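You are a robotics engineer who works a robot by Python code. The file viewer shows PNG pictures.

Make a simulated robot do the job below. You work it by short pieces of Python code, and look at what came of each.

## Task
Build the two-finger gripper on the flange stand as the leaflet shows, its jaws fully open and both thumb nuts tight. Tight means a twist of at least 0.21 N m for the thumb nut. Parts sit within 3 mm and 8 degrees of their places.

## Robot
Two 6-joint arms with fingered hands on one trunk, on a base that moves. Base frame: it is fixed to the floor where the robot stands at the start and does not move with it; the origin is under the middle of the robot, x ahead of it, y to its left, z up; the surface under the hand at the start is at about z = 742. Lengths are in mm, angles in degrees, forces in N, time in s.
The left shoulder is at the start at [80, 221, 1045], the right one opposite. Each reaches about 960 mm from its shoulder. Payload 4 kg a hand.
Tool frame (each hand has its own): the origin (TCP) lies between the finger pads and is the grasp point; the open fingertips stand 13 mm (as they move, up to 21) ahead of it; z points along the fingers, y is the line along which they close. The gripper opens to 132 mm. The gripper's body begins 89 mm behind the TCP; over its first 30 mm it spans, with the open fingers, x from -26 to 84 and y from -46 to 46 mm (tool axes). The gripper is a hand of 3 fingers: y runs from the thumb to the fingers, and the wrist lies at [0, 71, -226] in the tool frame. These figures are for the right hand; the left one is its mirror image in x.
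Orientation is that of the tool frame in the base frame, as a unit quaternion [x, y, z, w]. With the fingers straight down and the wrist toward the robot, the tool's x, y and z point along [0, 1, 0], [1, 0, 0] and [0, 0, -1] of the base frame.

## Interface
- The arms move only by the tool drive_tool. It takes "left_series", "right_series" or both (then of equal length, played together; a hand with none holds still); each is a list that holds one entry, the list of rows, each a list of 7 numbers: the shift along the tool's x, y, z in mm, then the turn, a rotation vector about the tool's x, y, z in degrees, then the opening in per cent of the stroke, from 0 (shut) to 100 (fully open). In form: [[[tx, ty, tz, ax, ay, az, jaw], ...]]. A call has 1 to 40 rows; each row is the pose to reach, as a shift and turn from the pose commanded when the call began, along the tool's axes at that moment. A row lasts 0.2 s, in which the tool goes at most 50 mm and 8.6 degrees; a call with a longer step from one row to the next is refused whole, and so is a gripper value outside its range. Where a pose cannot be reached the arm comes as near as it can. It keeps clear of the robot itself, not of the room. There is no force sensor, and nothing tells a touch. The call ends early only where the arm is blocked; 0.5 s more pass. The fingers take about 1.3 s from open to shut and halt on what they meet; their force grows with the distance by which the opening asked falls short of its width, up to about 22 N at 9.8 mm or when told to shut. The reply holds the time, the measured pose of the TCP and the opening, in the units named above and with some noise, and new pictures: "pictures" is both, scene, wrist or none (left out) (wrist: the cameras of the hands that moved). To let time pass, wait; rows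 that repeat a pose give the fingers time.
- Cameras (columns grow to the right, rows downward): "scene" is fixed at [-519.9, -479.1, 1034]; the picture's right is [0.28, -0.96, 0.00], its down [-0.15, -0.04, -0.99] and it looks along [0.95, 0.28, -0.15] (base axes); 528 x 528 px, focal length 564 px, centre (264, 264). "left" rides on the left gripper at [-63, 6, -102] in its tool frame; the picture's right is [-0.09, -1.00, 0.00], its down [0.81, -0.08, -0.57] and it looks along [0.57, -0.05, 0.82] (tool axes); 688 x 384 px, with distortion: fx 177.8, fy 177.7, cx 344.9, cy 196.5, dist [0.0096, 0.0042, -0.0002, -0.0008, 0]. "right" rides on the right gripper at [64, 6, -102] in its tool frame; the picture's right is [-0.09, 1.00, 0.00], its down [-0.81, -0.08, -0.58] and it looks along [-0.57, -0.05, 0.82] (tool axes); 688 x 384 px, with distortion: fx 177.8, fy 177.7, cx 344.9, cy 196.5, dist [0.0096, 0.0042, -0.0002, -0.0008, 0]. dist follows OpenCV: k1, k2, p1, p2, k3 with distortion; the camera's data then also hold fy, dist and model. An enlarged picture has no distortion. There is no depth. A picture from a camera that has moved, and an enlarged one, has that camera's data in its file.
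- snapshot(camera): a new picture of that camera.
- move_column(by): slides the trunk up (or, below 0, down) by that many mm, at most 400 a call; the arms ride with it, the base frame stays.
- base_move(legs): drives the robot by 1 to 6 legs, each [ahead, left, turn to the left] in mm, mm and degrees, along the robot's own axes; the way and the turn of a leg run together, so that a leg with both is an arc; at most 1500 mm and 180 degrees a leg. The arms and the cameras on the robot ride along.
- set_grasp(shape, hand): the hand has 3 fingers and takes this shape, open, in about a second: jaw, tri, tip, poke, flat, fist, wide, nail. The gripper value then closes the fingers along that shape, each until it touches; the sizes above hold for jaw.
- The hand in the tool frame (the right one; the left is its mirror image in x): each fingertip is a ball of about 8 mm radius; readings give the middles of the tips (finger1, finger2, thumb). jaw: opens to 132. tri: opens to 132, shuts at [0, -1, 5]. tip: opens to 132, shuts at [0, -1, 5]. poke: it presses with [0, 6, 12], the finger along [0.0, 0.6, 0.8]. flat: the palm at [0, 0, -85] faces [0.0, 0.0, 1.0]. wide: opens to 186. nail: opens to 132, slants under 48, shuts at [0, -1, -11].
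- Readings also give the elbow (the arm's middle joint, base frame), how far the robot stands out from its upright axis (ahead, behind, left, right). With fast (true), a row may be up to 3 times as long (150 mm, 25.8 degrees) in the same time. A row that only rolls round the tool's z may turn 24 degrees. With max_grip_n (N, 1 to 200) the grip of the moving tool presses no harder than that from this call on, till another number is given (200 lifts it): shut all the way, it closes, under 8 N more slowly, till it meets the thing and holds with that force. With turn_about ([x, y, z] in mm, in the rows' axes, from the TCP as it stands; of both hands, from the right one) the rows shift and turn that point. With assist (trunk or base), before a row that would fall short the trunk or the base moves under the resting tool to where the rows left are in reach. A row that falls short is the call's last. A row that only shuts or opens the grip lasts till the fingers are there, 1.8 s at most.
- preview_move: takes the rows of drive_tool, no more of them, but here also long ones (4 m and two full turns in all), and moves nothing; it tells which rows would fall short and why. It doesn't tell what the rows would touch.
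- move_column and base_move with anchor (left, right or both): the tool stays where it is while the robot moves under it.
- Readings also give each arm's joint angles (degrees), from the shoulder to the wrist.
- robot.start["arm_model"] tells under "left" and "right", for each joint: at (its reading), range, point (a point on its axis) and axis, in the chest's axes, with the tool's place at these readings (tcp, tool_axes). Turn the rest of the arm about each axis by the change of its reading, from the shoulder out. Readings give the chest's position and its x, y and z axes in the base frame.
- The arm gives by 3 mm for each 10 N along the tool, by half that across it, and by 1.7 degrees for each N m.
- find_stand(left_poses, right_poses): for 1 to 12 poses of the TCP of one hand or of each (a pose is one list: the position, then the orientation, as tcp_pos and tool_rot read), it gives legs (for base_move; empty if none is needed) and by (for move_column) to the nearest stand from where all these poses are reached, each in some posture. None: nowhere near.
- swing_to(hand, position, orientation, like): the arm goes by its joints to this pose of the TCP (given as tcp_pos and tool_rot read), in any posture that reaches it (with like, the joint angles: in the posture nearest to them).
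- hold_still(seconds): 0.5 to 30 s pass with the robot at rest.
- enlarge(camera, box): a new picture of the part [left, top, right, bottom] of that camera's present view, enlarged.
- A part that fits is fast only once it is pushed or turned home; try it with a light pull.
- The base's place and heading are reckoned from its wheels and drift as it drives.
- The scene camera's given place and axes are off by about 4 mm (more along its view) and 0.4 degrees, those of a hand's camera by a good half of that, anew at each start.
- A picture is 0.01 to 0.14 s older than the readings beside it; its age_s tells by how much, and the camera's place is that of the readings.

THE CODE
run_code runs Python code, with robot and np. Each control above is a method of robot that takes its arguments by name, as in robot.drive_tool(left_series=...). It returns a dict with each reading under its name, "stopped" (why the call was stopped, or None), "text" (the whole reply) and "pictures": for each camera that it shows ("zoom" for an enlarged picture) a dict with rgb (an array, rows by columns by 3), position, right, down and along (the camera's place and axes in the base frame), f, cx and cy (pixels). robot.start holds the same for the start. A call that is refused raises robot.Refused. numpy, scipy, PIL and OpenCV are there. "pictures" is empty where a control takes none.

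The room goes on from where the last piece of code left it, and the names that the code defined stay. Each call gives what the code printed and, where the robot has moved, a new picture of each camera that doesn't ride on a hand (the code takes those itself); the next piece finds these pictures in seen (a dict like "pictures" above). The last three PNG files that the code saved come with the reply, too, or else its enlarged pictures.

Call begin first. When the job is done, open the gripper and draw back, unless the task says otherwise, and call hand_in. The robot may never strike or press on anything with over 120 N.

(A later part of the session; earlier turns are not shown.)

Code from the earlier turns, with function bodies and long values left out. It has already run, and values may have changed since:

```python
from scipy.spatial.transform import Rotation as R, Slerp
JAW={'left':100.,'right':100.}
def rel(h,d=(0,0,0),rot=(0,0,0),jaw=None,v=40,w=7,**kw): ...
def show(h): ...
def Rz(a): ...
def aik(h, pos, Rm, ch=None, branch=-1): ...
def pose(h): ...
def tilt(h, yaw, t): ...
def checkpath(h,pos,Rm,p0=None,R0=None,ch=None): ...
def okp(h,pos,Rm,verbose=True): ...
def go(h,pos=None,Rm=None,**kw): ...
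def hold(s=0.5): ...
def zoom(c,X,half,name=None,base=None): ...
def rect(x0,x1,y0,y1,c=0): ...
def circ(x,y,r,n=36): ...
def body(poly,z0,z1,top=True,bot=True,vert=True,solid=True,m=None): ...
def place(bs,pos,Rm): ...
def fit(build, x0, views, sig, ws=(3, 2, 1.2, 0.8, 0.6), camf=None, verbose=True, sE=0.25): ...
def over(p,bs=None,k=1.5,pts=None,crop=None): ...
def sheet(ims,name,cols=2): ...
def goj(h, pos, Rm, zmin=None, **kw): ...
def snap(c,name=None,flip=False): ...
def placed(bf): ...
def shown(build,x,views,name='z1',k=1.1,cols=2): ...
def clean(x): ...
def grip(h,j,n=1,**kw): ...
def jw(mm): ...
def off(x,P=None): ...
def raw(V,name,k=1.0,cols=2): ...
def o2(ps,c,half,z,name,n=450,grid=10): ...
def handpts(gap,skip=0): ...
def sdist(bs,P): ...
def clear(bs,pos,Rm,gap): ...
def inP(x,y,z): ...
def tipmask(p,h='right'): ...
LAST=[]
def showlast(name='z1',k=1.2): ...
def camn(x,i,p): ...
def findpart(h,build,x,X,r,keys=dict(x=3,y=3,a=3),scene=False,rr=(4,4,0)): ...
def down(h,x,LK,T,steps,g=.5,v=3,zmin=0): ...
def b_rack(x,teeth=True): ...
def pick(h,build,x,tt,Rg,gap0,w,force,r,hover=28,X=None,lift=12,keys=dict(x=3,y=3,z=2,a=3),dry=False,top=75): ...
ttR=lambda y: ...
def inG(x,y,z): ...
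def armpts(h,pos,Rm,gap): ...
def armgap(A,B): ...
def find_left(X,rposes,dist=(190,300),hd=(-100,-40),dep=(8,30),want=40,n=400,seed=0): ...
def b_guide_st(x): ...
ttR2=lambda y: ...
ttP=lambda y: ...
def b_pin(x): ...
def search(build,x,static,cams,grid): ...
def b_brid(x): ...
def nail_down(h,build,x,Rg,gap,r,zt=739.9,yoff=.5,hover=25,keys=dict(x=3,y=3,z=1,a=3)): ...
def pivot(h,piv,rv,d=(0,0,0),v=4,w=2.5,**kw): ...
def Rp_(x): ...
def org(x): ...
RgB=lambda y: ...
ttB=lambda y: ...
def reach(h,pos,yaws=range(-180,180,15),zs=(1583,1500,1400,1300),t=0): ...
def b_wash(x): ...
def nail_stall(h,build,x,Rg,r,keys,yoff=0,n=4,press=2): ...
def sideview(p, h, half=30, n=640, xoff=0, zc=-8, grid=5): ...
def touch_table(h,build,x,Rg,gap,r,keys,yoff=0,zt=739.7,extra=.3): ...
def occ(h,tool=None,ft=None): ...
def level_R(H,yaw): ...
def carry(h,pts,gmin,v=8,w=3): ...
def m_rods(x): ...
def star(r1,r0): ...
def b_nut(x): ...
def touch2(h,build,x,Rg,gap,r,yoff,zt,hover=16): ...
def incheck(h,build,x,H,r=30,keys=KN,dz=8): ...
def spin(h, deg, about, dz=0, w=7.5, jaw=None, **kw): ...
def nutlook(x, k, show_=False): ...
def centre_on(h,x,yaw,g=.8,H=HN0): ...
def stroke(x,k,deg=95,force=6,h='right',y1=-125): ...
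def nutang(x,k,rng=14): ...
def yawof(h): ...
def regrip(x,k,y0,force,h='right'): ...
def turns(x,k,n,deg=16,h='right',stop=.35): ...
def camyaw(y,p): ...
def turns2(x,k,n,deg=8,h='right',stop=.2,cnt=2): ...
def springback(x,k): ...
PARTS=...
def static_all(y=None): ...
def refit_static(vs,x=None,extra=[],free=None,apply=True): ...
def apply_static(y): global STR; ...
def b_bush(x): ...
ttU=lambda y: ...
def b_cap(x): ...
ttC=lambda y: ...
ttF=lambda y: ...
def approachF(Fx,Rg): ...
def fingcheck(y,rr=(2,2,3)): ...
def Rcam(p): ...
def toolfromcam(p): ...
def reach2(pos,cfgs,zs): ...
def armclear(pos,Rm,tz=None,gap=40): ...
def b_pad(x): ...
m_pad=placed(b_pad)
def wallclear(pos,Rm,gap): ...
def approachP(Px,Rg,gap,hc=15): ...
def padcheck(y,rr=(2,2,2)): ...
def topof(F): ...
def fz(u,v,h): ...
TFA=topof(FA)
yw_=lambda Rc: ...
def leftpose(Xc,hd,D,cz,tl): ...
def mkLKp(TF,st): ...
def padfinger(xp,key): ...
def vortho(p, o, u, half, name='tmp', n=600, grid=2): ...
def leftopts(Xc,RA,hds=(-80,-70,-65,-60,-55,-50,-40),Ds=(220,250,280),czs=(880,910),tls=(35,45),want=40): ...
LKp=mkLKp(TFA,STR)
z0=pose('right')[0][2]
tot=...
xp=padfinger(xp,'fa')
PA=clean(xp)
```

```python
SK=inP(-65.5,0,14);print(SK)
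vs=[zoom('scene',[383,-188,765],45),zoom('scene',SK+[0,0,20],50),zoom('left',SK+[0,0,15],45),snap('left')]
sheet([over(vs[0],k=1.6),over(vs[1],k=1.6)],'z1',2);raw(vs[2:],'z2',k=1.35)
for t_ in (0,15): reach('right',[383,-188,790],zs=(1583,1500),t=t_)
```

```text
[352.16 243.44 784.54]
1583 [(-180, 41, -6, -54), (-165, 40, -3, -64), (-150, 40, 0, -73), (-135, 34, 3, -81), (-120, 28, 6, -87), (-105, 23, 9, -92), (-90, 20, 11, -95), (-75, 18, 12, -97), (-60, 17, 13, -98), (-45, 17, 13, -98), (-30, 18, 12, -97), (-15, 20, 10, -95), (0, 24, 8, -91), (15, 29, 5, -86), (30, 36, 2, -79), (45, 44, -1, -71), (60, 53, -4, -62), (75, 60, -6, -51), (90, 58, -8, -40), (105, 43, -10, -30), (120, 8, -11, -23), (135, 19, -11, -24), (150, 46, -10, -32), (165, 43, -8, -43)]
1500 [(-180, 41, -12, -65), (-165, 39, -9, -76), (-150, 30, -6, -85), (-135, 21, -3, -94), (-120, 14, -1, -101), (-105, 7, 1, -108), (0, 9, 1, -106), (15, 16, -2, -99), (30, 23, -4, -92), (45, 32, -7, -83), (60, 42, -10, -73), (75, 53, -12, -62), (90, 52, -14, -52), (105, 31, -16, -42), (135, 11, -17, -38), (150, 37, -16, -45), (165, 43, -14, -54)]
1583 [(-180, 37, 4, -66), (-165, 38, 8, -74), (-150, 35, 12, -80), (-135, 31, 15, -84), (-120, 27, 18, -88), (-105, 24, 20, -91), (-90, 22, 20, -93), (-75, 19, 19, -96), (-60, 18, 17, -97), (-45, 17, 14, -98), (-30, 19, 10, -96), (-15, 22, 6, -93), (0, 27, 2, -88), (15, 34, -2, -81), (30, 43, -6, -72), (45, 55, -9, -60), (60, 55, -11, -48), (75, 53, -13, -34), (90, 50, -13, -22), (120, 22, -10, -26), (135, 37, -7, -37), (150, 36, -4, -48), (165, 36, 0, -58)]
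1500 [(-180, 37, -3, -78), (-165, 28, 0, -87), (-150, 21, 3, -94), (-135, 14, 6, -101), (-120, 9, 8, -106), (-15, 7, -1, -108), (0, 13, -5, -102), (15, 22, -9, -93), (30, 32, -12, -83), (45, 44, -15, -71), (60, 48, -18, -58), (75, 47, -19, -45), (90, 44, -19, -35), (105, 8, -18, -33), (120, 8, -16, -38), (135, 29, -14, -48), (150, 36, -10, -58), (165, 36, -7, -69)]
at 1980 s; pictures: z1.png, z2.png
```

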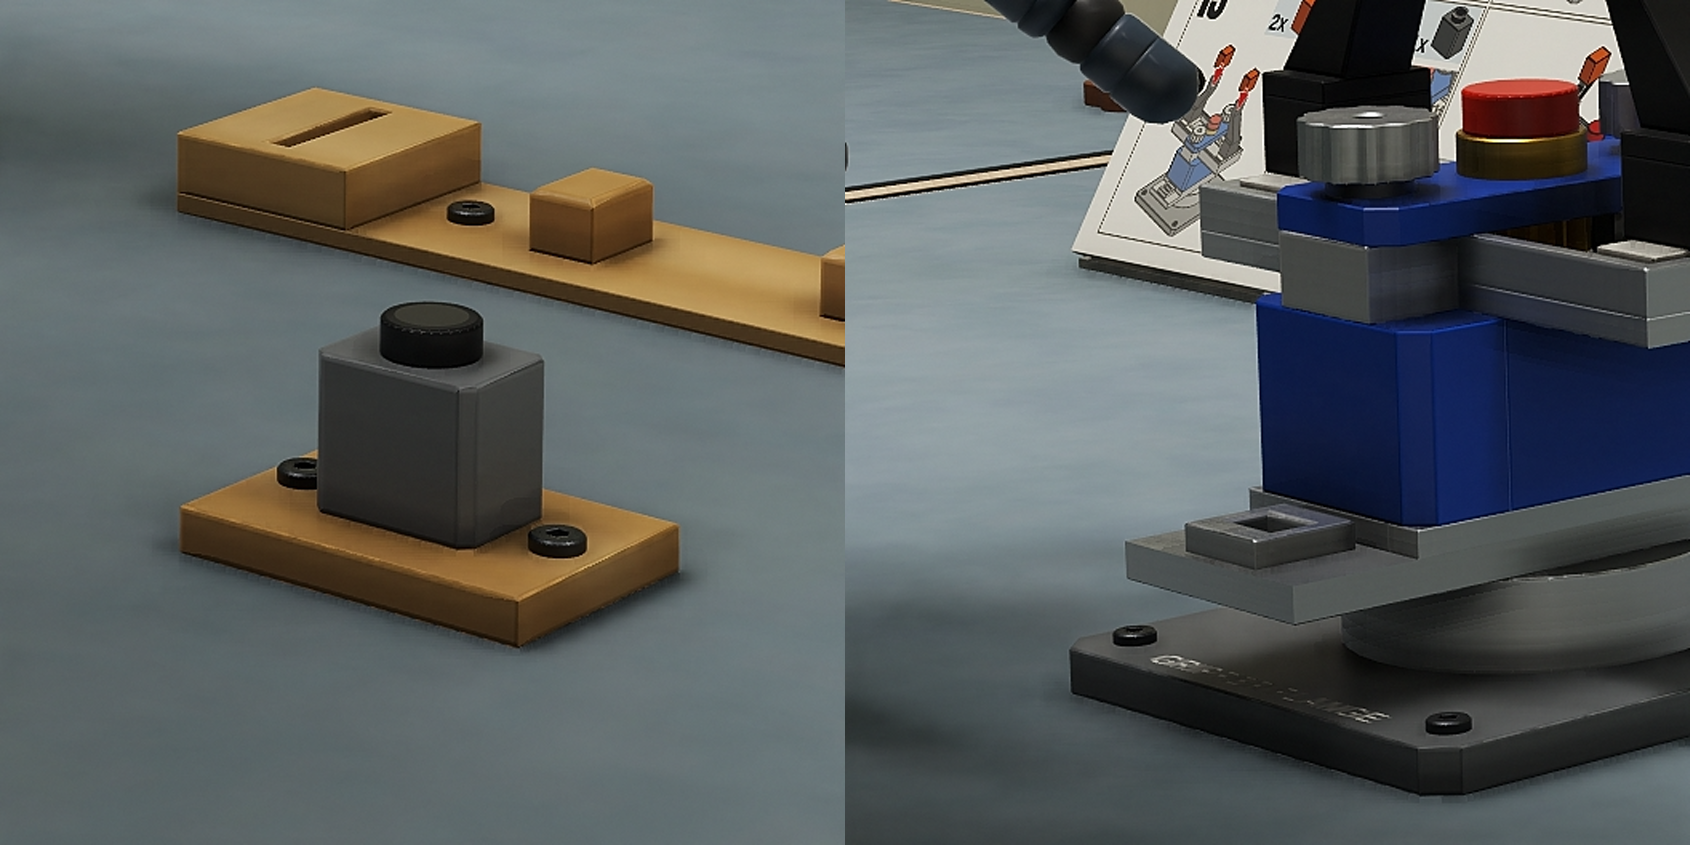

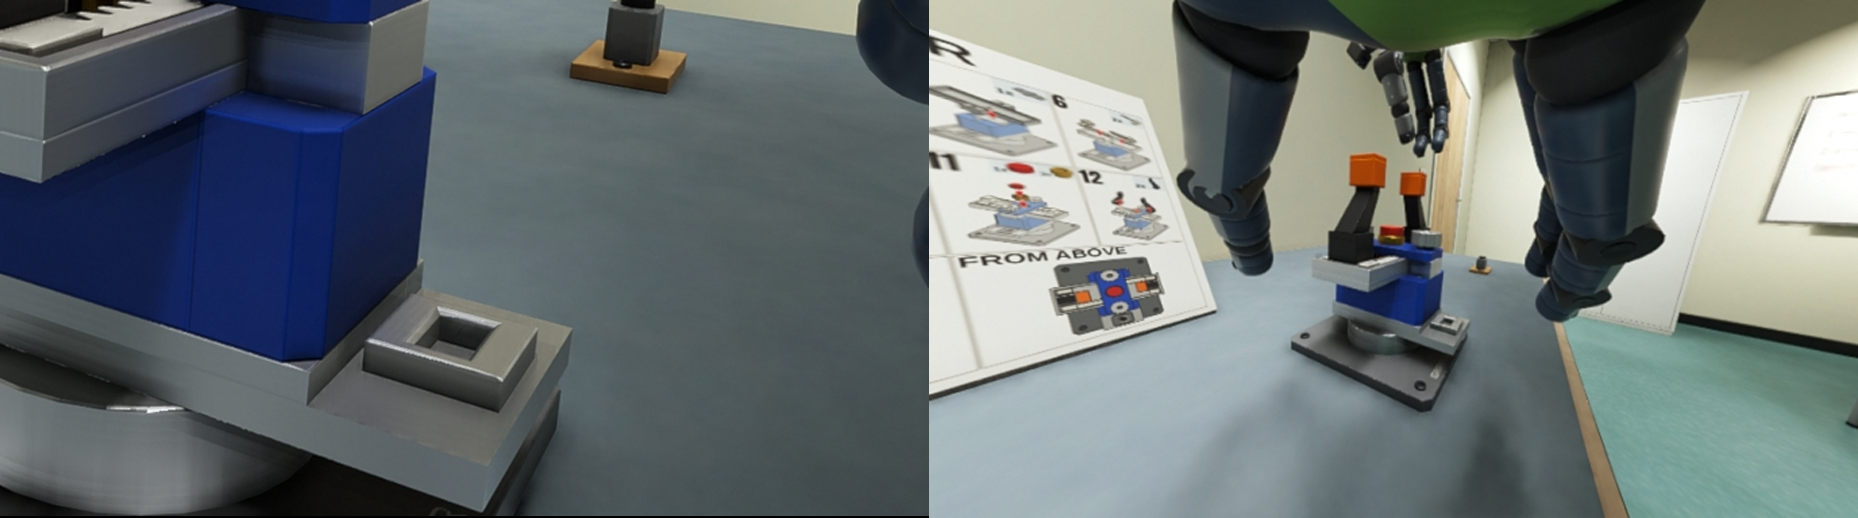

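```python
print(PARTS['pl'][1],PARTS['ho'][1])
G0=SK+[0,0,20]
for tl in (0,10,20,30,40,-20,-30):
    out=[]
    for yw in (90,-90,0,180):
        Rg=tilt('right',yw,tl);tt=G0-Rg[:,2]*4.5
        q,m,el=aik('right',tt,Rg);H=handpts(30);P=H[:,:3]@Rg.T+tt;d=sdist([b for k in PARTS if k!='pl' for b in PARTS[k][0](PARTS[k][1])],P)-H[:,3]
        out.append((yw,round(m),round(float(d.min()),1),H[d.argmin(),:3].round().tolist(),None if el is None else el.round().tolist()))
    print(tl,out)
```

```text
{'x': np.float64(417.73858424200785), 'y': np.float64(243.23726976591306), 'z': np.float64(770.5397205524565), 'a': np.float64(-0.5522054788017491), 'Lm': 50, 'Le': 80.4, 'W': 58, 'h': 14, 'h0': 8, 'cx': np.float64(-65.49299267514166), 'cl': np.float64(11.692413441455908), 'cw': np.float64(11.879829040683646), 'ch': 14, 'pk': np.float64(18.564983696315245), 'sl': np.float64(17.1177412861923), 'sy': np.float64(-22.783756645589037), 'sw': np.float64(2.9948812202553308), 'il': np.float64(5.866397860738187), 'iw': np.float64(8.610856187616344), 'rx_': 38, 'rr': 3, 'rh': 89} {'x': np.float64(417.5704695653966), 'y': np.float64(243.03069893514026), 'z': np.float64(784.7447896393109), 'a': np.float64(-0.6838025365573788), 'W': np.float64(57.90192918029288), 'h': np.float64(39.94287838606567), 'rh': np.float64(4.1500153797716655), 'cl': np.float64(22.5), 'cw': np.float64(26.5), 'b': np.float64(0.017109890731238128), 'c': np.float64(0.4334912374392284)}
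0 [(90, 14, -5.0, [-12.0, 23.0, 5.0], [188.0, 63.0, 1203.0]), (-90, 44, -5.6, [12.0, 23.0, 5.0], [105.0, 18.0, 1218.0]), (0, 15, -22.9, [12.0, 30.0, -2.0], [182.0, 64.0, 1203.0]), (180, 44, -21.4, [0.0, -28.0, -1.0], [149.0, -17.0, 1216.0])]
10 [(90, 15, -4.9, [-12.0, 23.0, 5.0], [182.0, 46.0, 1204.0]), (-90, 49, -5.5, [12.0, 25.0, 3.0], [129.0, 41.0, 1210.0]), (0, 13, -23.5, [12.0, 32.0, -3.0], [203.0, 81.0, 1202.0]), (180, 40, -21.4, [0.0, -28.0, -1.0], [124.0, -33.0, 1225.0])]
20 [(90, 16, -4.5, [-12.0, 23.0, 5.0], [183.0, 37.0, 1204.0]), (-90, 44, -7.3, [0.0, 20.0, -112.0], [162.0, 60.0, 1204.0]), (0, 11, -23.6, [12.0, 32.0, -3.0], [226.0, 108.0, 1205.0]), (180, 37, -21.4, [0.0, -28.0, -1.0], [94.0, -32.0, 1232.0])]
30 [(90, 15, -3.6, [-12.0, 23.0, 5.0], [189.0, 38.0, 1204.0]), (-90, 36, -13.4, [0.0, -20.0, -112.0], [203.0, 77.0, 1202.0]), (0, 10, -23.3, [12.0, 32.0, -3.0], [252.0, 145.0, 1213.0]), (180, 36, -21.4, [0.0, -28.0, -1.0], [66.0, -7.0, 1235.0])]
40 [(90, 14, -2.5, [-12.0, 23.0, 5.0], [194.0, 51.0, 1203.0]), (-90, 32, -12.1, [0.0, -20.0, -112.0], [253.0, 93.0, 1207.0]), (0, 15, -23.4, [12.0, 32.0, -3.0], [290.0, 207.0, 1239.0]), (180, 37, -21.4, [0.0, -28.0, -1.0], [53.0, 39.0, 1232.0])]
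-20 [(90, 10, -7.3, [0.0, -20.0, -112.0], [227.0, 107.0, 1205.0]), (-90, 37, -5.0, [12.0, 23.0, 5.0], [104.0, -40.0, 1232.0]), (0, 17, -23.9, [-12.0, 32.0, -3.0], [153.0, 57.0, 1205.0]), (180, 37, -21.4, [0.0, -28.0, -1.0], [186.0, 47.0, 1203.0])]
-30 [(90, 10, -13.4, [0.0, 20.0, -112.0], [262.0, 133.0, 1213.0]), (-90, -2, -4.2, [12.0, 23.0, 5.0], [137.0, -63.0, 1233.0]), (0, 17, -23.6, [-12.0, 32.0, -3.0], [151.0, 64.0, 1205.0]), (180, 34, -21.3, [0.0, -28.0, -1.0], [200.0, 90.0, 1203.0])]
at 1980 s; pictures: none, as the robot has not moved
```

```python
CB0=np.array([383,-188,770.])
for t_ in (0,20,40,50): print('tilt',t_);reach('right',CB0,yaws=[-120,-105,-90,-75,-60,60,75,90,105,120],zs=(1583,1500),t=t_)
go('right',[480,150,970],tilt('right',-85,10),v=20)
for p,Rm in [([480,-100,900],tilt('right',-70,10)),([420,-188,850],tilt('right',-90,20)),([400,-188,830],tilt('right',-90,30)),([400,-188,830],tilt('right',-90,10))]:
    print(p,okp('right',p,Rm),armclear(np.array(p,float),Rm))
```

```text
tilt 0
1583 [(-120, 32, 9, -83), (-105, 28, 12, -87), (-90, 25, 15, -90), (-75, 24, 16, -91), (-60, 23, 17, -92), (60, 56, -1, -59), (75, 60, -4, -49), (90, 60, -6, -37), (105, 48, -8, -27), (120, 11, -9, -19)]
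1500 [(-120, 17, 0, -98), (-105, 11, 2, -104), (-90, 6, 4, -109), (60, 45, -9, -70), (75, 55, -11, -60), (90, 53, -13, -49), (105, 33, -15, -39)]
tilt 20
1583 [(60, 55, -11, -40), (75, 53, -12, -25), (90, 46, -12, -13), (105, 9, -10, -15), (120, 36, -7, -27)]
1500 [(-120, 11, 13, -104), (-105, 7, 13, -108), (60, 47, -19, -50), (75, 46, -20, -36), (90, 38, -19, -27), (120, 18, -14, -38)]
tilt 40
1583 [(60, 52, -14, -24), (90, 29, -9, -21), (105, 24, -4, -35), (120, 22, 3, -47)]
1500 [(-75, 11, 30, -104), (-60, 5, 20, -110), (60, 42, -24, -26), (75, 39, -23, -7), (90, 15, -19, -23), (105, 24, -14, -39), (120, 22, -8, -53)]
tilt 50
1583 [(60, 25, -12, -27), (75, 11, -10, -24), (90, 21, -4, -36), (105, 17, 4, -47)]
1500 [(60, 41, -25, -18), (75, 31, -22, -12), (90, 21, -17, -32), (105, 17, -11, -48), (120, 17, -4, -61)]
right hand would fall short: row 5, 6, 7 (row 5: joint 5 at its end (1 is at the shoulder); short by 40.0 mm and 2.0 degrees; no clear posture reaches the last pose from here; it does with the base -71.0 mm ahead and -71.0 to the left; it does with the tool turned by [-1.0, -15.0, 0.0] degrees about the base axes; with assist the robot looks for a place from which the rows are in reach)
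[480, -100, 900] False (-3, 272, [264.0, 30.0, 1212.0])
[420, -188, 850] True (7, 320, [298.0, -38.0, 1235.0])
[400, -188, 830] True None
[400, -188, 830] True (10, 308, [262.0, -16.0, 1220.0])
at 1981 s; pictures: scene
```

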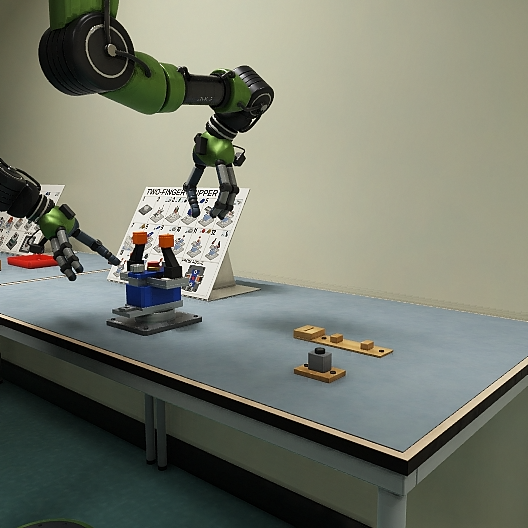

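```python
go('right',[480,60,930],tilt('right',-95,5),v=20)
go('right',[470,-60,840],tilt('right',-100,5),v=20)
go('right',[400,-188,830],tilt('right',-90,8),v=20);show('right')
V1=zoom('right',CB0,45);V2=zoom('scene',CB0,40)
raw([snap('right'),V1],'z1',k=1.35)
o2([V1],CB0[:2],45,749.5,'z2',n=700,grid=10)
```

```text
right [ 401.23 -187.28  831.7 ] yaw -90.3 z [-0.146, -0.004, -0.989] gap 36.9 q [  55.2   10.2    0.    58.1   17.  -105.1   37.5] t 1987.1
at 1987 s; pictures: scene, z1.png, z2.png
```

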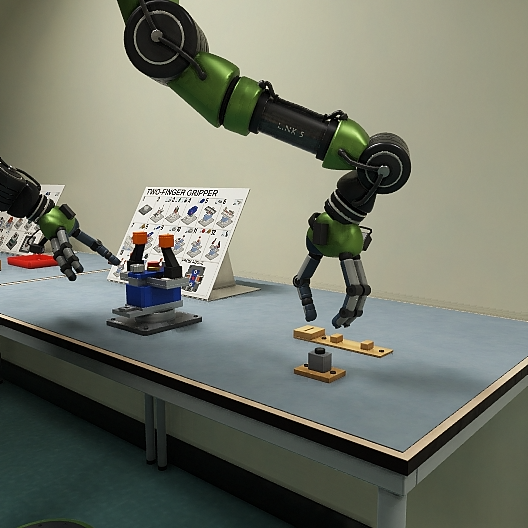

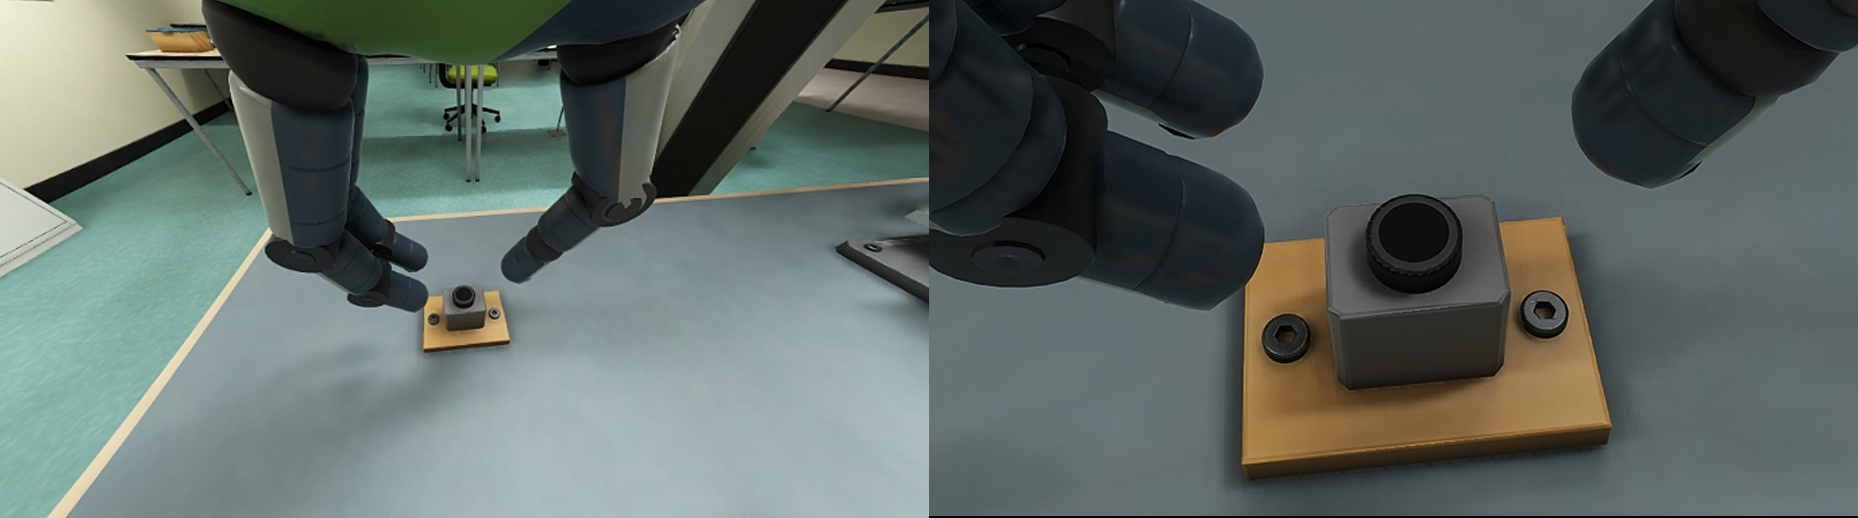

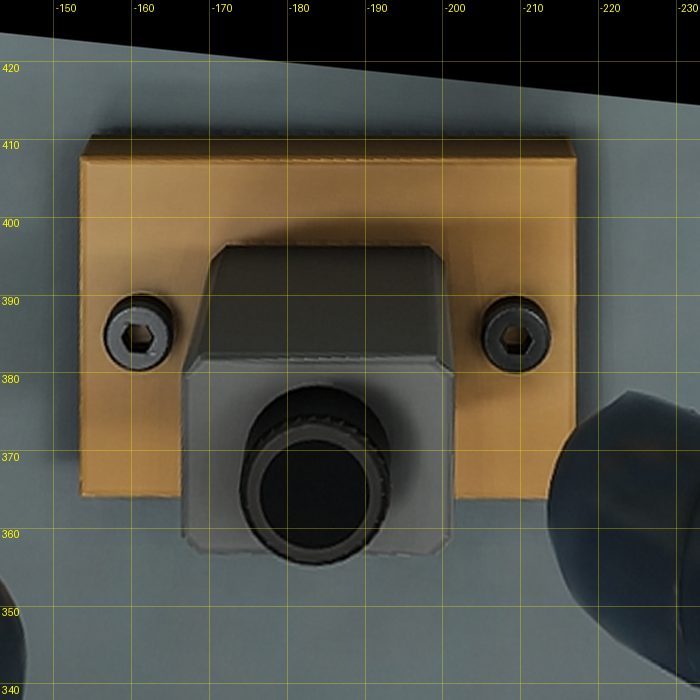

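```python
def b_cam(x):
    L=[body(rect(-x['l'],x['l'],-x['w'],x['w'],2),0,x['h']),body(circ(x.get('lx',0),x.get('ly',0),x['r']),x['h'],x['h']+x['lh'])]
    if x.get('ph',0)>0: L.append(body(rect(-x['pl'],x['pl'],-x['pw'],x['pw']),-x['ph'],0,top=False))
    return L
m_cam=placed(b_cam)
m_hold=lambda x: place([body(rect(-x['hl'],x['hl'],-x['hw'],x['hw']),741.5-x['z'],0),body(circ(0,24.2,4.3),0,2.8),body(circ(0,-24.2,4.3),0,2.8)],[x['x'],x['y'],x['z']],Rz(x['a']))
CB=dict(x=385.6,y=-185.2,z=749.5,a=0,b=0,c=0,l=11,w=15,h=26,r=8,lh=6,lx=0,ly=0,hl=22,hw=32)
V1=tipmask(V1)
y=dict(CB);sg=dict(x=2,y=2,z=1.5,a=2,l=1,w=1,h=2,r=1,lh=1.5,lx=1,ly=1,hl=1,hw=1)
for i in range(2):
    for k in 'xyz': y[f'_{i}{k}']=0;sg[f'_{i}{k}']=1.5 if i else .3
f=lambda y:m_cam(y)+m_hold(y)
y=fit(f,y,[V1,V2],sg,ws=(3,2,1.5,1,.7),camf=camn);shown(f,y,[V1,V2],'z1',k=1.4)
```

```text
fit {'x': (385.55, 0.34), 'y': (-185.13, 0.3), 'z': (749.12, 0.23), 'a': (-0.11, 0.22), 'l': (10.75, 0.13), 'w': (15.01, 0.1), 'h': (26.09, 0.16), 'r': (7.86, 0.09), 'lh': (5.88, 0.2), 'lx': (-0.04, 0.18), 'ly': (0.06, 0.13), 'hl': (21.94, 0.17), 'hw': (31.94, 0.13)} n [404, 403] med [0.08, 0.12]
at 1987 s; pictures: z1.png
```

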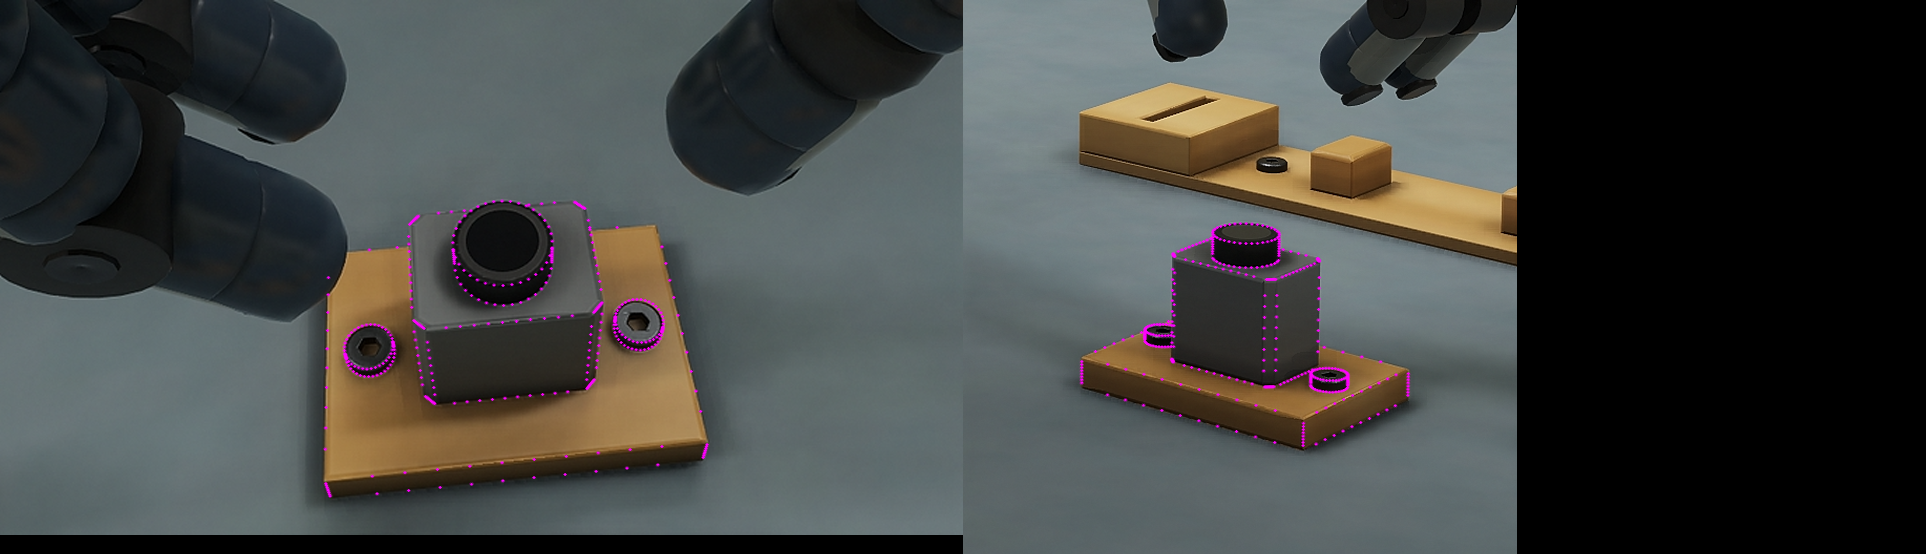

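```python
CB=clean(y);CB.update(l=10.9,w=15,h=26,r=7.9,lh=6,lx=0,ly=0,hl=22,hw=32);HOLD=m_hold(CB)
def camgrip(x,phi,cT,hc,tl=0):
    Rg=Rz(x['a'])@tilt('right',90+phi,tl)
    # thumb ball centre wanted at (cT,-23,hc) in the block; in the tool it is at (0,-yT,4.5)
    yT=23/np.cos(np.radians(phi))+.5
    return org(x)+Rz(x['a'])@np.array([cT,-23,hc])-Rg@np.array([0,-yT,4.5]),Rg
TS=dict(CB,x=SK[0],y=SK[1],z=SK[2],a=PARTS['pl'][1]['a'])
NOPL=[b for k in PARTS if k!='pl' for b in PARTS[k][0](PARTS[k][1])]
for phi in (10,13,16):
  for tl in (0,8,15):
    p1,R1=camgrip(CB,phi,1,19,tl);p2,R2=camgrip(TS,phi,1,19,tl)
    print(phi,tl,'pick',aik('right',p1,R1)[1].round(),aik('right',p1,R1)[0][5].round(),aik('right',p1+[0,0,60],R1)[1].round(),'place',aik('right',p2,R2)[1].round(),aik('right',p2+[0,0,60],R2)[1].round(),aik('right',p2,R2)[0].round(),clear(NOPL,p2,R2,31),clear(NOPL,p2,R2,48),min(clear(NOPL,p2+[0,0,z],R2,31)[0] for z in range(0,80,5)))
```

```text
10 0 pick 56.0 -31.0 44.0 place 16.0 7.0 [-59.  -9.   0.  76. -25. -99. -37.] (2.3, array([-12.,  24.,   5.])) (5.9, array([  0., -33.,   4.])) 2.3
10 8 pick 46.0 -22.0 35.0 place 18.0 9.0 [-64. -12.   0.  78. -27. -97. -27.] (2.3, array([-12.,  24.,   5.])) (5.9, array([  0., -33.,   4.])) 2.3
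10 15 pick 25.0 -16.0 21.0 place 19.0 10.0 [-70. -13.   0.  78. -29. -96. -19.] (2.6, array([-12.,  24.,   5.])) (5.9, array([  0., -33.,   4.])) 2.6
13 0 pick 51.0 -29.0 39.0 place 17.0 8.0 [-60. -10.   0.  76. -26. -98. -39.] (4.5, array([  0., -28.,  -1.])) (5.4, array([  0., -33.,   4.])) 4.5
13 8 pick 37.0 -21.0 28.0 place 19.0 10.0 [-65. -12.   0.  78. -28. -96. -29.] (5.0, array([-12.,  24.,   5.])) (5.4, array([  0., -33.,   4.])) 5.0
13 15 pick 11.0 -15.0 12.0 place 20.0 11.0 [-70. -14.   0.  79. -31. -95. -20.] (5.0, array([  0., -24.,   4.])) (5.4, array([  0., -33.,   4.])) 5.0
16 0 pick 45.0 -27.0 34.0 place 18.0 9.0 [-61. -10.   0.  77. -27. -97. -40.] (4.3, array([  0., -28.,  -1.])) (4.8, array([  0., -33.,   4.])) 4.3
16 8 pick 27.0 -19.0 21.0 place 20.0 11.0 [-66. -13.   0.  79. -29. -95. -31.] (5.0, array([  0., -24.,   4.])) (4.8, array([  0., -33.,   4.])) 5.0
16 15 pick -3.0 -16.0 3.0 place 21.0 13.0 [-71. -15.   0.  79. -32. -94. -22.] (5.0, array([  0., -24.,   4.])) (4.8, array([  0., -33.,   4.])) 5.0
at 1987 s; pictures: none, as the robot has not moved
```

```python
p1,R1=camgrip(CB,13,1,19,4);p2,R2=camgrip(TS,13,1,19,4)
goj('right',p1+[10,0,70],R1,zmin=805);show('right')
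route=[p1+[0,0,30],[420,-100,815],[400,20,815],[350,130,820],[335,200,825],p2+[-12,0,22],p2]
for a,b in zip(route,route[1:]):
    L=[np.array(a)+(np.array(b)-np.array(a))*s for s in np.linspace(0,1,8)]
    print(np.round(b),min(aik('right',p,R1)[1] for p in L).round(),min(clear(NOPL,p,R1,31)[0] for p in L),okp('right',b,R1),aik('right',np.array(b,float),R1)[2].round())
```

```text
goj box [ 391. -215.  817.] [ 479. -166.  843.] tilt 37
right [ 392.17 -182.26  845.5 ] yaw 102.9 z [0.069, 0.015, -0.998] gap 36.9 q [  50.3  -15.4    0.    88.2  -24.   -37.1 -136.7] t 1994.5
[ 420 -100  815] 39.0 209.3 True [ 129.  112. 1212.]
[400  20 815] 42.0 90.4 True [  78.   68. 1223.]
right hand would fall short: row 3, 4, 5, 6, 7, 8 (row 3: the arm would meet the robot's body; short by 13.0 mm and 0.0 degrees; another posture of the arm reaches the last pose; with assist the robot looks for a place from which the rows are in reach)
[350 130 820] 29.0 23.1 False [ 108.   -9. 1224.]
right hand would fall short: row 3, 4, 5, 6, 7, 8, 9, 10 (row 3: the arm would meet the robot's body; short by 14.0 mm and 0.0 degrees; another posture of the arm reaches the last pose; with assist the robot looks for a place from which the rows are in reach)
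[335 200 825] 18.0 15.0 False [ 154.    2. 1213.]
right hand would fall short: row 3, 4, 5, 6, 7, 8, 9, 10, 11 (row 3: the arm would meet the robot's body; short by 15.0 mm and 0.0 degrees; another posture of the arm reaches the last pose; with assist the robot looks for a place from which the rows are in reach)
[335. 244. 830.] 14.0 16.8 False [ 174.   30. 1207.]
right hand would fall short: row 3, 4, 5, 6, 7, 8, 9, 10, 11 (row 3: the arm would meet the robot's body; short by 8.0 mm and 0.0 degrees; another posture of the arm reaches the last pose; with assist the robot looks for a place from which the rows are in reach)
[347. 244. 808.] 14.0 4.7 False [ 180.   45. 1205.]
at 1995 s; pictures: scene
```

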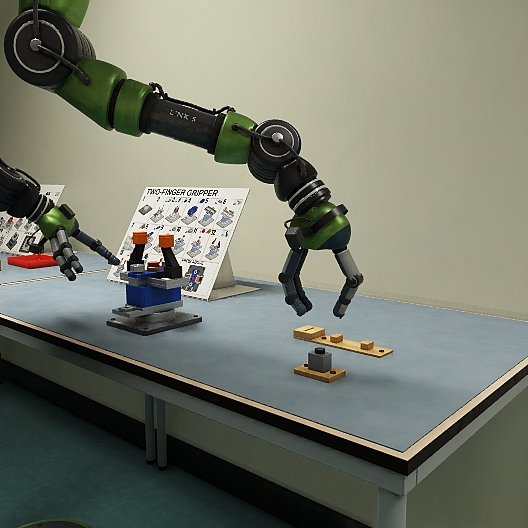

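```python
def prevroute(h,pts,step=25):
    p,Rc=pose(h);rows=[];cur=p;Rcur=Rc
    for q,Rm in pts:
        q=np.array(q,float);n=max(1,int(np.ceil(np.linalg.norm(q-cur)/step)));rv=R.from_matrix(Rcur.T@Rm).as_rotvec()
        for s in np.arange(1,n+1)/n:
            Rs=Rcur@R.from_rotvec(rv*s).as_matrix()
            rows.append([float(x) for x in list(Rc.T@(cur+(q-cur)*s-p))+list(np.degrees(R.from_matrix(Rc.T@Rs).as_rotvec()))+[JAW[h]]])
        cur,Rcur=q,Rm
    r=robot.preview_move(**{h+'_series':[rows]});print(len(rows),r['text'].split('\n')[0][:400])
RT=[p1+[0,0,30],[460,-130,815],[470,-20,815],[420,80,815],[345,130,820],[330,200,825],p2+[-14,0,22],p2]
prevroute('right',[(q,R1) for q in RT])
for a,b in zip(RT,RT[1:]):
    L=[np.array(a)+(np.array(b)-np.array(a))*s for s in np.linspace(0,1,8)]
    print(np.round(b),min(aik('right',p,R1)[1] for p in L).round(),min(clear(NOPL,p,R1,31)[0] for p in L),min(armclear(p,R1)[1] for p in L),aik('right',np.array(b,float),R1)[2].round())
RA=[armpts('right',p2+d,R2,31) for d in ([0,0,0],[-14,0,25],[0,0,60])]
for o in leftopts(SK,RA,hds=(-110,-100,-95,-90,-85,-80,-75),Ds=(200,240,280,320),czs=(860,890,920),tls=(15,25,35,45),want=35): print(o)
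```

```text
0, 890, 15, 36, 39, 69, 794, [-34.0, -30.0, 0.0, 89.0, -34.0, -20.0, -113.0])
(-90, 240, 890, 35, 26, 63, 42, 825, [-9.0, -33.0, 0.0, 90.0, 67.0, -21.0, 146.0])
(-90, 240, 890, 45, 34, 53, 38, 844, [5.0, -32.0, 0.0, 89.0, 79.0, -38.0, 133.0])
(-90, 240, 920, 35, 16, 50, 46, 855, [-9.0, -36.0, 0.0, 97.0, 57.0, -23.0, 156.0])
(-90, 240, 920, 45, 31, 57, 45, 874, [5.0, -35.0, 0.0, 96.0, 73.0, -39.0, 140.0])
(-90, 280, 860, 25, 36, 102, 98, 778, [0.0, -30.0, 0.0, 82.0, 64.0, -21.0, 134.0])
(-90, 280, 860, 35, 37, 105, 84, 795, [14.0, -29.0, 0.0, 82.0, 72.0, -38.0, 124.0])
(-90, 280, 860, 45, 38, 96, 75, 814, [27.0, -28.0, 0.0, 80.0, 74.0, -54.0, 122.0])
(-90, 280, 890, 25, 28, 90, 93, 808, [0.0, -33.0, 0.0, 90.0, 54.0, -24.0, 144.0])
(-90, 280, 890, 35, 33, 98, 82, 825, [14.0, -33.0, 0.0, 90.0, 67.0, -40.0, 131.0])
(-90, 280, 890, 45, 35, 91, 78, 844, [27.0, -31.0, 0.0, 88.0, 70.0, -55.0, 127.0])
(-90, 280, 920, 25, 20, 81, 93, 838, [0.0, -36.0, 0.0, 97.0, 47.0, -27.0, 152.0])
(-90, 280, 920, 35, 31, 86, 86, 855, [14.0, -35.0, 0.0, 97.0, 62.0, -42.0, 137.0])
(-90, 280, 920, 45, 32, 94, 82, 874, [27.0, -34.0, 0.0, 95.0, 68.0, -57.0, 132.0])
(-90, 320, 860, 25, 37, 131, 137, 778, [23.0, -29.0, 0.0, 82.0, 64.0, -38.0, 119.0])
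(-90, 320, 860, 35, 39, 135, 123, 795, [34.0, -27.0, 0.0, 81.0, 65.0, -53.0, 117.0])
(-90, 320, 860, 45, 41, 134, 115, 814, [42.0, -25.0, 0.0, 79.0, 66.0, -66.0, 118.0])
(-90, 320, 890, 15, 33, 117, 148, 794, [10.0, -33.0, 0.0, 89.0, 47.0, -25.0, 138.0])
(-90, 320, 890, 25, 34, 128, 133, 808, [23.0, -32.0, 0.0, 90.0, 58.0, -40.0, 125.0])
(-90, 320, 890, 35, 36, 133, 122, 825, [34.0, -30.0, 0.0, 89.0, 62.0, -55.0, 122.0])
(-90, 320, 890, 45, 38, 130, 117, 844, [42.0, -28.0, 0.0, 87.0, 64.0, -68.0, 123.0])
(-90, 320, 920, 15, 27, 109, 146, 824, [10.0, -35.0, 0.0, 97.0, 40.0, -28.0, 145.0])
(-90, 320, 920, 25, 31, 117, 133, 838, [23.0, -35.0, 0.0, 97.0, 54.0, -43.0, 131.0])
(-90, 320, 920, 35, 33, 124, 125, 855, [34.0, -33.0, 0.0, 96.0, 59.0, -57.0, 127.0])
(-90, 320, 920, 45, 35, 124, 121, 874, [42.0, -31.0, 0.0, 94.0, 62.0, -70.0, 128.0])
(-85, 240, 860, 45, 34, 59, 42, 814, [1.0, -32.0, 0.0, 82.0, 93.0, -30.0, 122.0])
(-85, 240, 890, 15, 34, 37, 75, 794, [-42.0, -32.0, 0.0, 89.0, -48.0, -27.0, -90.0])
(-85, 240, 890, 45, 31, 51, 45, 844, [1.0, -35.0, 0.0, 90.0, 85.0, -30.0, 131.0])
(-85, 240, 920, 45, 28, 53, 51, 874, [1.0, -38.0, 0.0, 97.0, 78.0, -31.0, 140.0])
(-85, 280, 860, 35, 34, 104, 90, 795, [14.0, -32.0, 0.0, 83.0, 77.0, -34.0, 122.0])
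(-85, 280, 860, 45, 35, 94, 81, 814, [31.0, -31.0, 0.0, 81.0, 75.0, -53.0, 119.0])
(-85, 280, 890, 35, 30, 94, 88, 825, [14.0, -36.0, 0.0, 91.0, 70.0, -35.0, 130.0])
(-85, 280, 890, 45, 32, 89, 84, 844, [31.0, -34.0, 0.0, 89.0, 72.0, -54.0, 125.0])
(-85, 280, 920, 15, 29, 67, 112, 824, [-22.0, -37.0, 0.0, 97.0, -21.0, -19.0, -130.0])
(-85, 280, 920, 35, 27, 83, 92, 855, [14.0, -39.0, 0.0, 98.0, 65.0, -37.0, 137.0])
(-85, 280, 920, 45, 29, 90, 88, 874, [31.0, -37.0, 0.0, 97.0, 69.0, -56.0, 130.0])
(-85, 320, 860, 25, 34, 131, 143, 778, [26.0, -32.0, 0.0, 83.0, 66.0, -36.0, 117.0])
(-85, 320, 860, 35, 35, 132, 129, 795, [41.0, -31.0, 0.0, 82.0, 66.0, -54.0, 114.0])
(-85, 320, 860, 45, 38, 126, 121, 814, [51.0, -28.0, 0.0, 80.0, 65.0, -68.0, 115.0])
(-85, 320, 890, 15, 27, 114, 154, 794, [8.0, -36.0, 0.0, 90.0, 44.0, -19.0, 145.0])
(-85, 320, 890, 25, 31, 125, 139, 808, [26.0, -35.0, 0.0, 91.0, 61.0, -38.0, 124.0])
(-85, 320, 890, 35, 32, 130, 128, 825, [41.0, -34.0, 0.0, 90.0, 63.0, -56.0, 119.0])
(-85, 320, 890, 45, 35, 128, 123, 844, [51.0, -31.0, 0.0, 88.0, 63.0, -70.0, 120.0])
(-85, 320, 920, 15, 19, 106, 152, 824, [8.0, -39.0, 0.0, 98.0, 37.0, -23.0, 153.0])
(-85, 320, 920, 25, 28, 114, 139, 838, [26.0, -38.0, 0.0, 98.0, 56.0, -40.0, 129.0])
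(-85, 320, 920, 35, 29, 120, 131, 855, [41.0, -37.0, 0.0, 98.0, 60.0, -58.0, 124.0])
(-85, 320, 920, 45, 32, 123, 127, 874, [51.0, -34.0, 0.0, 96.0, 62.0, -73.0, 124.0])
(-80, 240, 860, 25, 34, 61, 72, 778, [-44.0, -32.0, 0.0, 83.0, -67.0, -21.0, -58.0])
(-80, 240, 860, 45, 31, 58, 47, 814, [-8.0, -35.0, 0.0, 82.0, 112.0, -20.0, 112.0])
(-80, 240, 890, 15, 34, 35, 80, 794, [-53.0, -32.0, 0.0, 89.0, -53.0, -37.0, -74.0])
(-80, 240, 890, 25, 31, 47, 64, 808, [-44.0, -35.0, 0.0, 91.0, -57.0, -23.0, -69.0])
(-80, 240, 890, 45, 28, 50, 50, 844, [-8.0, -38.0, 0.0, 90.0, 99.0, -19.0, 125.0])
(-80, 240, 920, 25, 28, 37, 65, 838, [-44.0, -38.0, 0.0, 98.0, -50.0, -26.0, -78.0])
(-80, 240, 920, 45, 25, 50, 56, 874, [-8.0, -41.0, 0.0, 97.0, 86.0, -18.0, 139.0])
(-80, 280, 860, 35, 31, 104, 94, 795, [11.0, -35.0, 0.0, 84.0, 84.0, -27.0, 120.0])
(-80, 280, 860, 45, 32, 92, 86, 814, [38.0, -34.0, 0.0, 82.0, 76.0, -54.0, 116.0])
(-80, 280, 890, 15, 30, 74, 119, 794, [-36.0, -36.0, 0.0, 91.0, -52.0, -24.0, -86.0])
(-80, 280, 890, 35, 27, 91, 93, 825, [11.0, -39.0, 0.0, 92.0, 76.0, -28.0, 129.0])
(-80, 280, 890, 45, 29, 87, 88, 844, [38.0, -37.0, 0.0, 90.0, 73.0, -55.0, 122.0])
(-80, 280, 920, 15, 27, 65, 117, 824, [-36.0, -39.0, 0.0, 98.0, -45.0, -27.0, -94.0])
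(-80, 280, 920, 35, 24, 79, 97, 855, [11.0, -42.0, 0.0, 99.0, 68.0, -30.0, 137.0])
(-80, 280, 920, 45, 25, 87, 93, 874, [38.0, -41.0, 0.0, 97.0, 70.0, -57.0, 126.0])
(-80, 320, 860, 25, 31, 131, 147, 778, [30.0, -35.0, 0.0, 84.0, 69.0, -34.0, 114.0])
(-80, 320, 860, 35, 32, 123, 133, 795, [52.0, -34.0, 0.0, 83.0, 65.0, -57.0, 110.0])
(-80, 320, 860, 45, 35, 103, 126, 814, [64.0, -31.0, 0.0, 81.0, 61.0, -73.0, 110.0])
(-80, 320, 890, 25, 27, 122, 143, 808, [30.0, -39.0, 0.0, 92.0, 64.0, -36.0, 121.0])
(-80, 320, 890, 35, 29, 126, 133, 825, [52.0, -37.0, 0.0, 91.0, 62.0, -59.0, 114.0])
(-80, 320, 890, 45, 32, 105, 127, 844, [64.0, -34.0, 0.0, 89.0, 60.0, -75.0, 115.0])
(-80, 320, 920, 25, 24, 111, 143, 838, [30.0, -42.0, 0.0, 99.0, 59.0, -38.0, 127.0])
(-80, 320, 920, 35, 26, 117, 136, 855, [52.0, -40.0, 0.0, 98.0, 60.0, -61.0, 119.0])
(-80, 320, 920, 45, 29, 109, 132, 874, [64.0, -37.0, 0.0, 97.0, 59.0, -78.0, 119.0])
(-75, 240, 860, 25, 34, 60, 75, 778, [-60.0, -32.0, 0.0, 83.0, -66.0, -36.0, -45.0])
(-75, 240, 860, 35, 31, 69, 60, 795, [-53.0, -35.0, 0.0, 84.0, -84.0, -26.0, -27.0])
(-75, 240, 890, 25, 30, 46, 69, 808, [-60.0, -36.0, 0.0, 91.0, -61.0, -38.0, -51.0])
(-75, 240, 890, 35, 28, 55, 58, 825, [-53.0, -38.0, 0.0, 91.0, -75.0, -26.0, -37.0])
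(-75, 240, 920, 25, 27, 35, 69, 838, [-60.0, -39.0, 0.0, 98.0, -56.0, -40.0, -57.0])
(-75, 240, 920, 35, 25, 40, 62, 855, [-53.0, -41.0, 0.0, 99.0, -68.0, -28.0, -45.0])
(-75, 280, 860, 25, 30, 95, 112, 778, [-44.0, -36.0, 0.0, 84.0, -75.0, -23.0, -47.0])
(-75, 280, 860, 45, 29, 91, 90, 814, [55.0, -37.0, 0.0, 83.0, 71.0, -62.0, 111.0])
(-75, 280, 890, 15, 29, 73, 122, 794, [-56.0, -37.0, 0.0, 91.0, -57.0, -41.0, -63.0])
(-75, 280, 890, 25, 26, 83, 107, 808, [-44.0, -40.0, 0.0, 92.0, -66.0, -24.0, -57.0])
(-75, 280, 890, 45, 26, 86, 92, 844, [55.0, -40.0, 0.0, 91.0, 69.0, -63.0, 115.0])
(-75, 280, 920, 15, 26, 63, 121, 824, [-56.0, -40.0, 0.0, 98.0, -53.0, -43.0, -68.0])
(-75, 280, 920, 25, 23, 71, 108, 838, [-44.0, -43.0, 0.0, 99.0, -58.0, -26.0, -66.0])
(-75, 280, 920, 45, 22, 85, 98, 874, [55.0, -44.0, 0.0, 98.0, 67.0, -65.0, 120.0])
(-75, 320, 860, 25, 28, 127, 150, 778, [39.0, -38.0, 0.0, 84.0, 72.0, -36.0, 108.0])
(-75, 320, 860, 35, 30, 82, 137, 795, [74.0, -36.0, 0.0, 84.0, 57.0, -67.0, 101.0])
(-75, 320, 860, 45, 21, 62, 129, 814, [86.0, -33.0, 0.0, 82.0, 52.0, -83.0, 102.0])
(-75, 320, 890, 25, 24, 119, 147, 808, [39.0, -42.0, 0.0, 92.0, 66.0, -38.0, 115.0])
(-75, 320, 890, 35, 26, 83, 136, 825, [74.0, -40.0, 0.0, 92.0, 56.0, -70.0, 104.0])
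(-75, 320, 890, 45, 21, 62, 131, 844, [86.0, -37.0, 0.0, 90.0, 52.0, -85.0, 106.0])
(-75, 320, 920, 15, 22, 102, 160, 824, [-24.0, -44.0, 0.0, 99.0, -46.0, -20.0, -97.0])
(-75, 320, 920, 25, 21, 108, 147, 838, [39.0, -45.0, 0.0, 99.0, 62.0, -39.0, 120.0])
(-75, 320, 920, 35, 23, 86, 139, 855, [74.0, -43.0, 0.0, 99.0, 55.0, -72.0, 108.0])
(-75, 320, 920, 45, 21, 64, 137, 874, [86.0, -40.0, 0.0, 97.0, 52.0, -88.0, 109.0])
at 1995 s; pictures: scene
```

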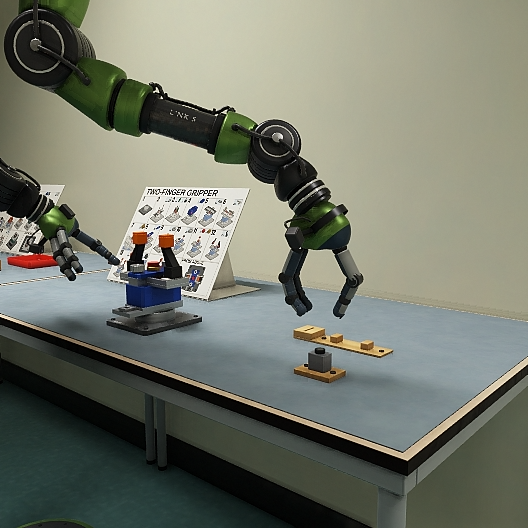

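```python
pL,RL=leftpose(SK,-75,280,870,25);print(pL,checkpath('left',pL,RL)[:2]);go('left',pL,RL,v=15);show('left')
prevroute('right',[(q,R1) for q in RT])
for a,b in zip(RT,RT[1:]):
    L=[np.array(a)+(np.array(b)-np.array(a))*s for s in np.linspace(0,1,8)]
    print(np.round(b),min(aik('right',p,R1)[1] for p in L).round(),min(clear(NOPL,p,R1,31)[0] for p in L),min(armclear(p,R1)[1] for p in L),aik('right',np.array(b,float),R1)[2].round())
raw([snap('left'),zoom('left',SK+[0,0,15],45)],'z1',k=1.35)
```

```text
[311.66 417.78 804.6 ] (np.float64(28.3), np.float64(1.8))
left [312.48 417.59 804.3 ] yaw -165.0 z [0.11, -0.413, -0.904] gap 131.9 q [-45.9 -37.9   0.   87.4 -71.4 -24.8 -49.5] t 1996.5
27 every row is in reach
[ 460 -130  815] 39.0 239.2 217 [ 170.   91. 1205.]
[470 -20 815] 52.0 131.4 132 [ 141.   82. 1208.]
[420  80 815] 42.0 32.0 72 [ 110.   44. 1215.]
[345 130 820] 28.0 9.7 72 [ 108.  -13. 1225.]
[330 200 825] 18.0 19.9 97 [ 154.   -0. 1214.]
[333. 244. 830.] 14.0 18.8 112 [ 174.   29. 1207.]
[347. 244. 808.] 14.0 4.7 89 [ 180.   45. 1205.]
at 1997 s; pictures: scene, z1.png
```

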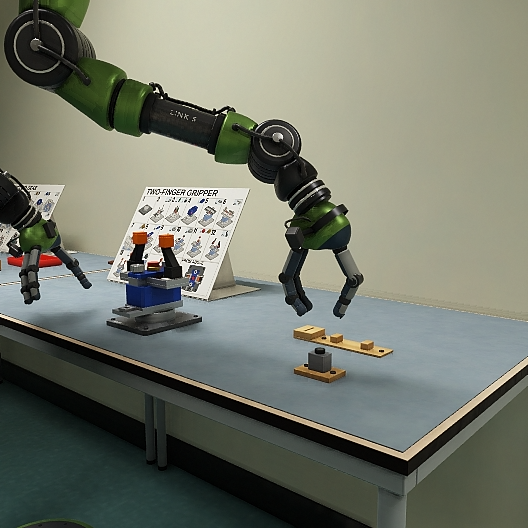

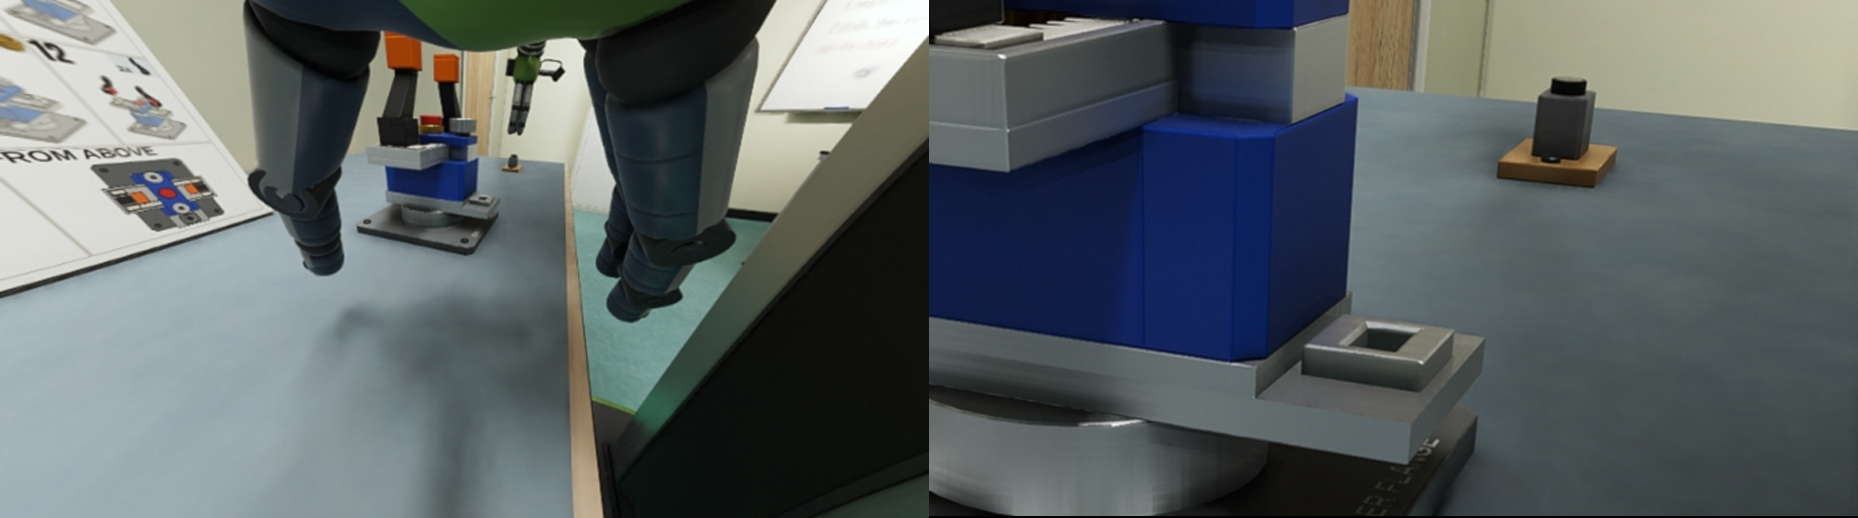

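```python
KC=dict(x=3,y=3,z=1.2,a=2);KC6=dict(x=2,y=2,z=2,a=3,b=4,c=4)
m_ch=lambda y:m_cam(y)+m_hold(y)
def aimC(y,rr=(3,3,1)):
    y=findpart('right',m_ch,y,org(y)+[0,0,14],42,KC,rr);return y,camgrip(y,13,1,19,4)[0]-toolfromcam(LAST[2][0])[0]
go('right',p1+[0,0,35],R1,v=12,jaw=jw(50))
y,d=aimC(CB,(4,4,1));print(d);rel('right',d+[0,0,14],v=6)
y,d=aimC(y);print(d);rel('right',d*[.7,.7,.9],v=3)
for i in range(4):
    y,d=aimC(y);print(d,pose('right')[0])
    if np.linalg.norm(d)<.9: break
    rel('right',d*.55,v=3)
show('right');shown(m_ch,y,[LAST[2][0],zoom('scene',org(y)+[0,0,20],45)],'z1',k=1.4)
```

```text
fit {'x': (385.47, 0.15), 'y': (-185.97, 0.06), 'z': (748.75, 0.29), 'a': (-0.1, 0.25)} n [406] med [0.09]
[  1.03  -1.01 -34.  ]
fit {'x': (385.38, 0.17), 'y': (-186.78, 0.07), 'z': (749.28, 0.29), 'a': (-0.11, 0.28)} n [398] med [0.11]
[  0.06   1.57 -14.32]
fit {'x': (385.46, 0.17), 'y': (-186.13, 0.06), 'z': (750.36, 0.26), 'a': (-0.19, 0.31)} n [384] med [0.1]
[ 0.6  -1.82 -0.61] [ 380.26 -184.54  772.1 ]
fit {'x': (384.59, 0.17), 'y': (-185.87, 0.06), 'z': (749.13, 0.25), 'a': (-0.29, 0.3)} n [388] med [0.1]
[ 0.38 -0.68  0.81] [ 379.68 -184.69  771.9 ]
fit {'x': (384.61, 0.18), 'y': (-185.78, 0.07), 'z': (749.08, 0.26), 'a': (-0.23, 0.31)} n [388] med [0.11]
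[ 0.4  -0.36  0.86] [ 379.71 -185.01  771.8 ]
fit {'x': (386.1, 0.19), 'y': (-185.74, 0.07), 'z': (749.8, 0.28), 'a': (-0.18, 0.32)} n [384] med [0.12]
[ 0.11 -0.19 -0.19] [ 381.34 -186.69  771.9 ]
right [ 381.34 -186.69  771.9 ] yaw 103.0 z [0.072, 0.018, -0.997] gap 48.6 q [  53.2   -9.9    0.    69.5  -31.   -24.3 -129.7] t 2002.5
at 2003 s; pictures: scene, z1.png
```

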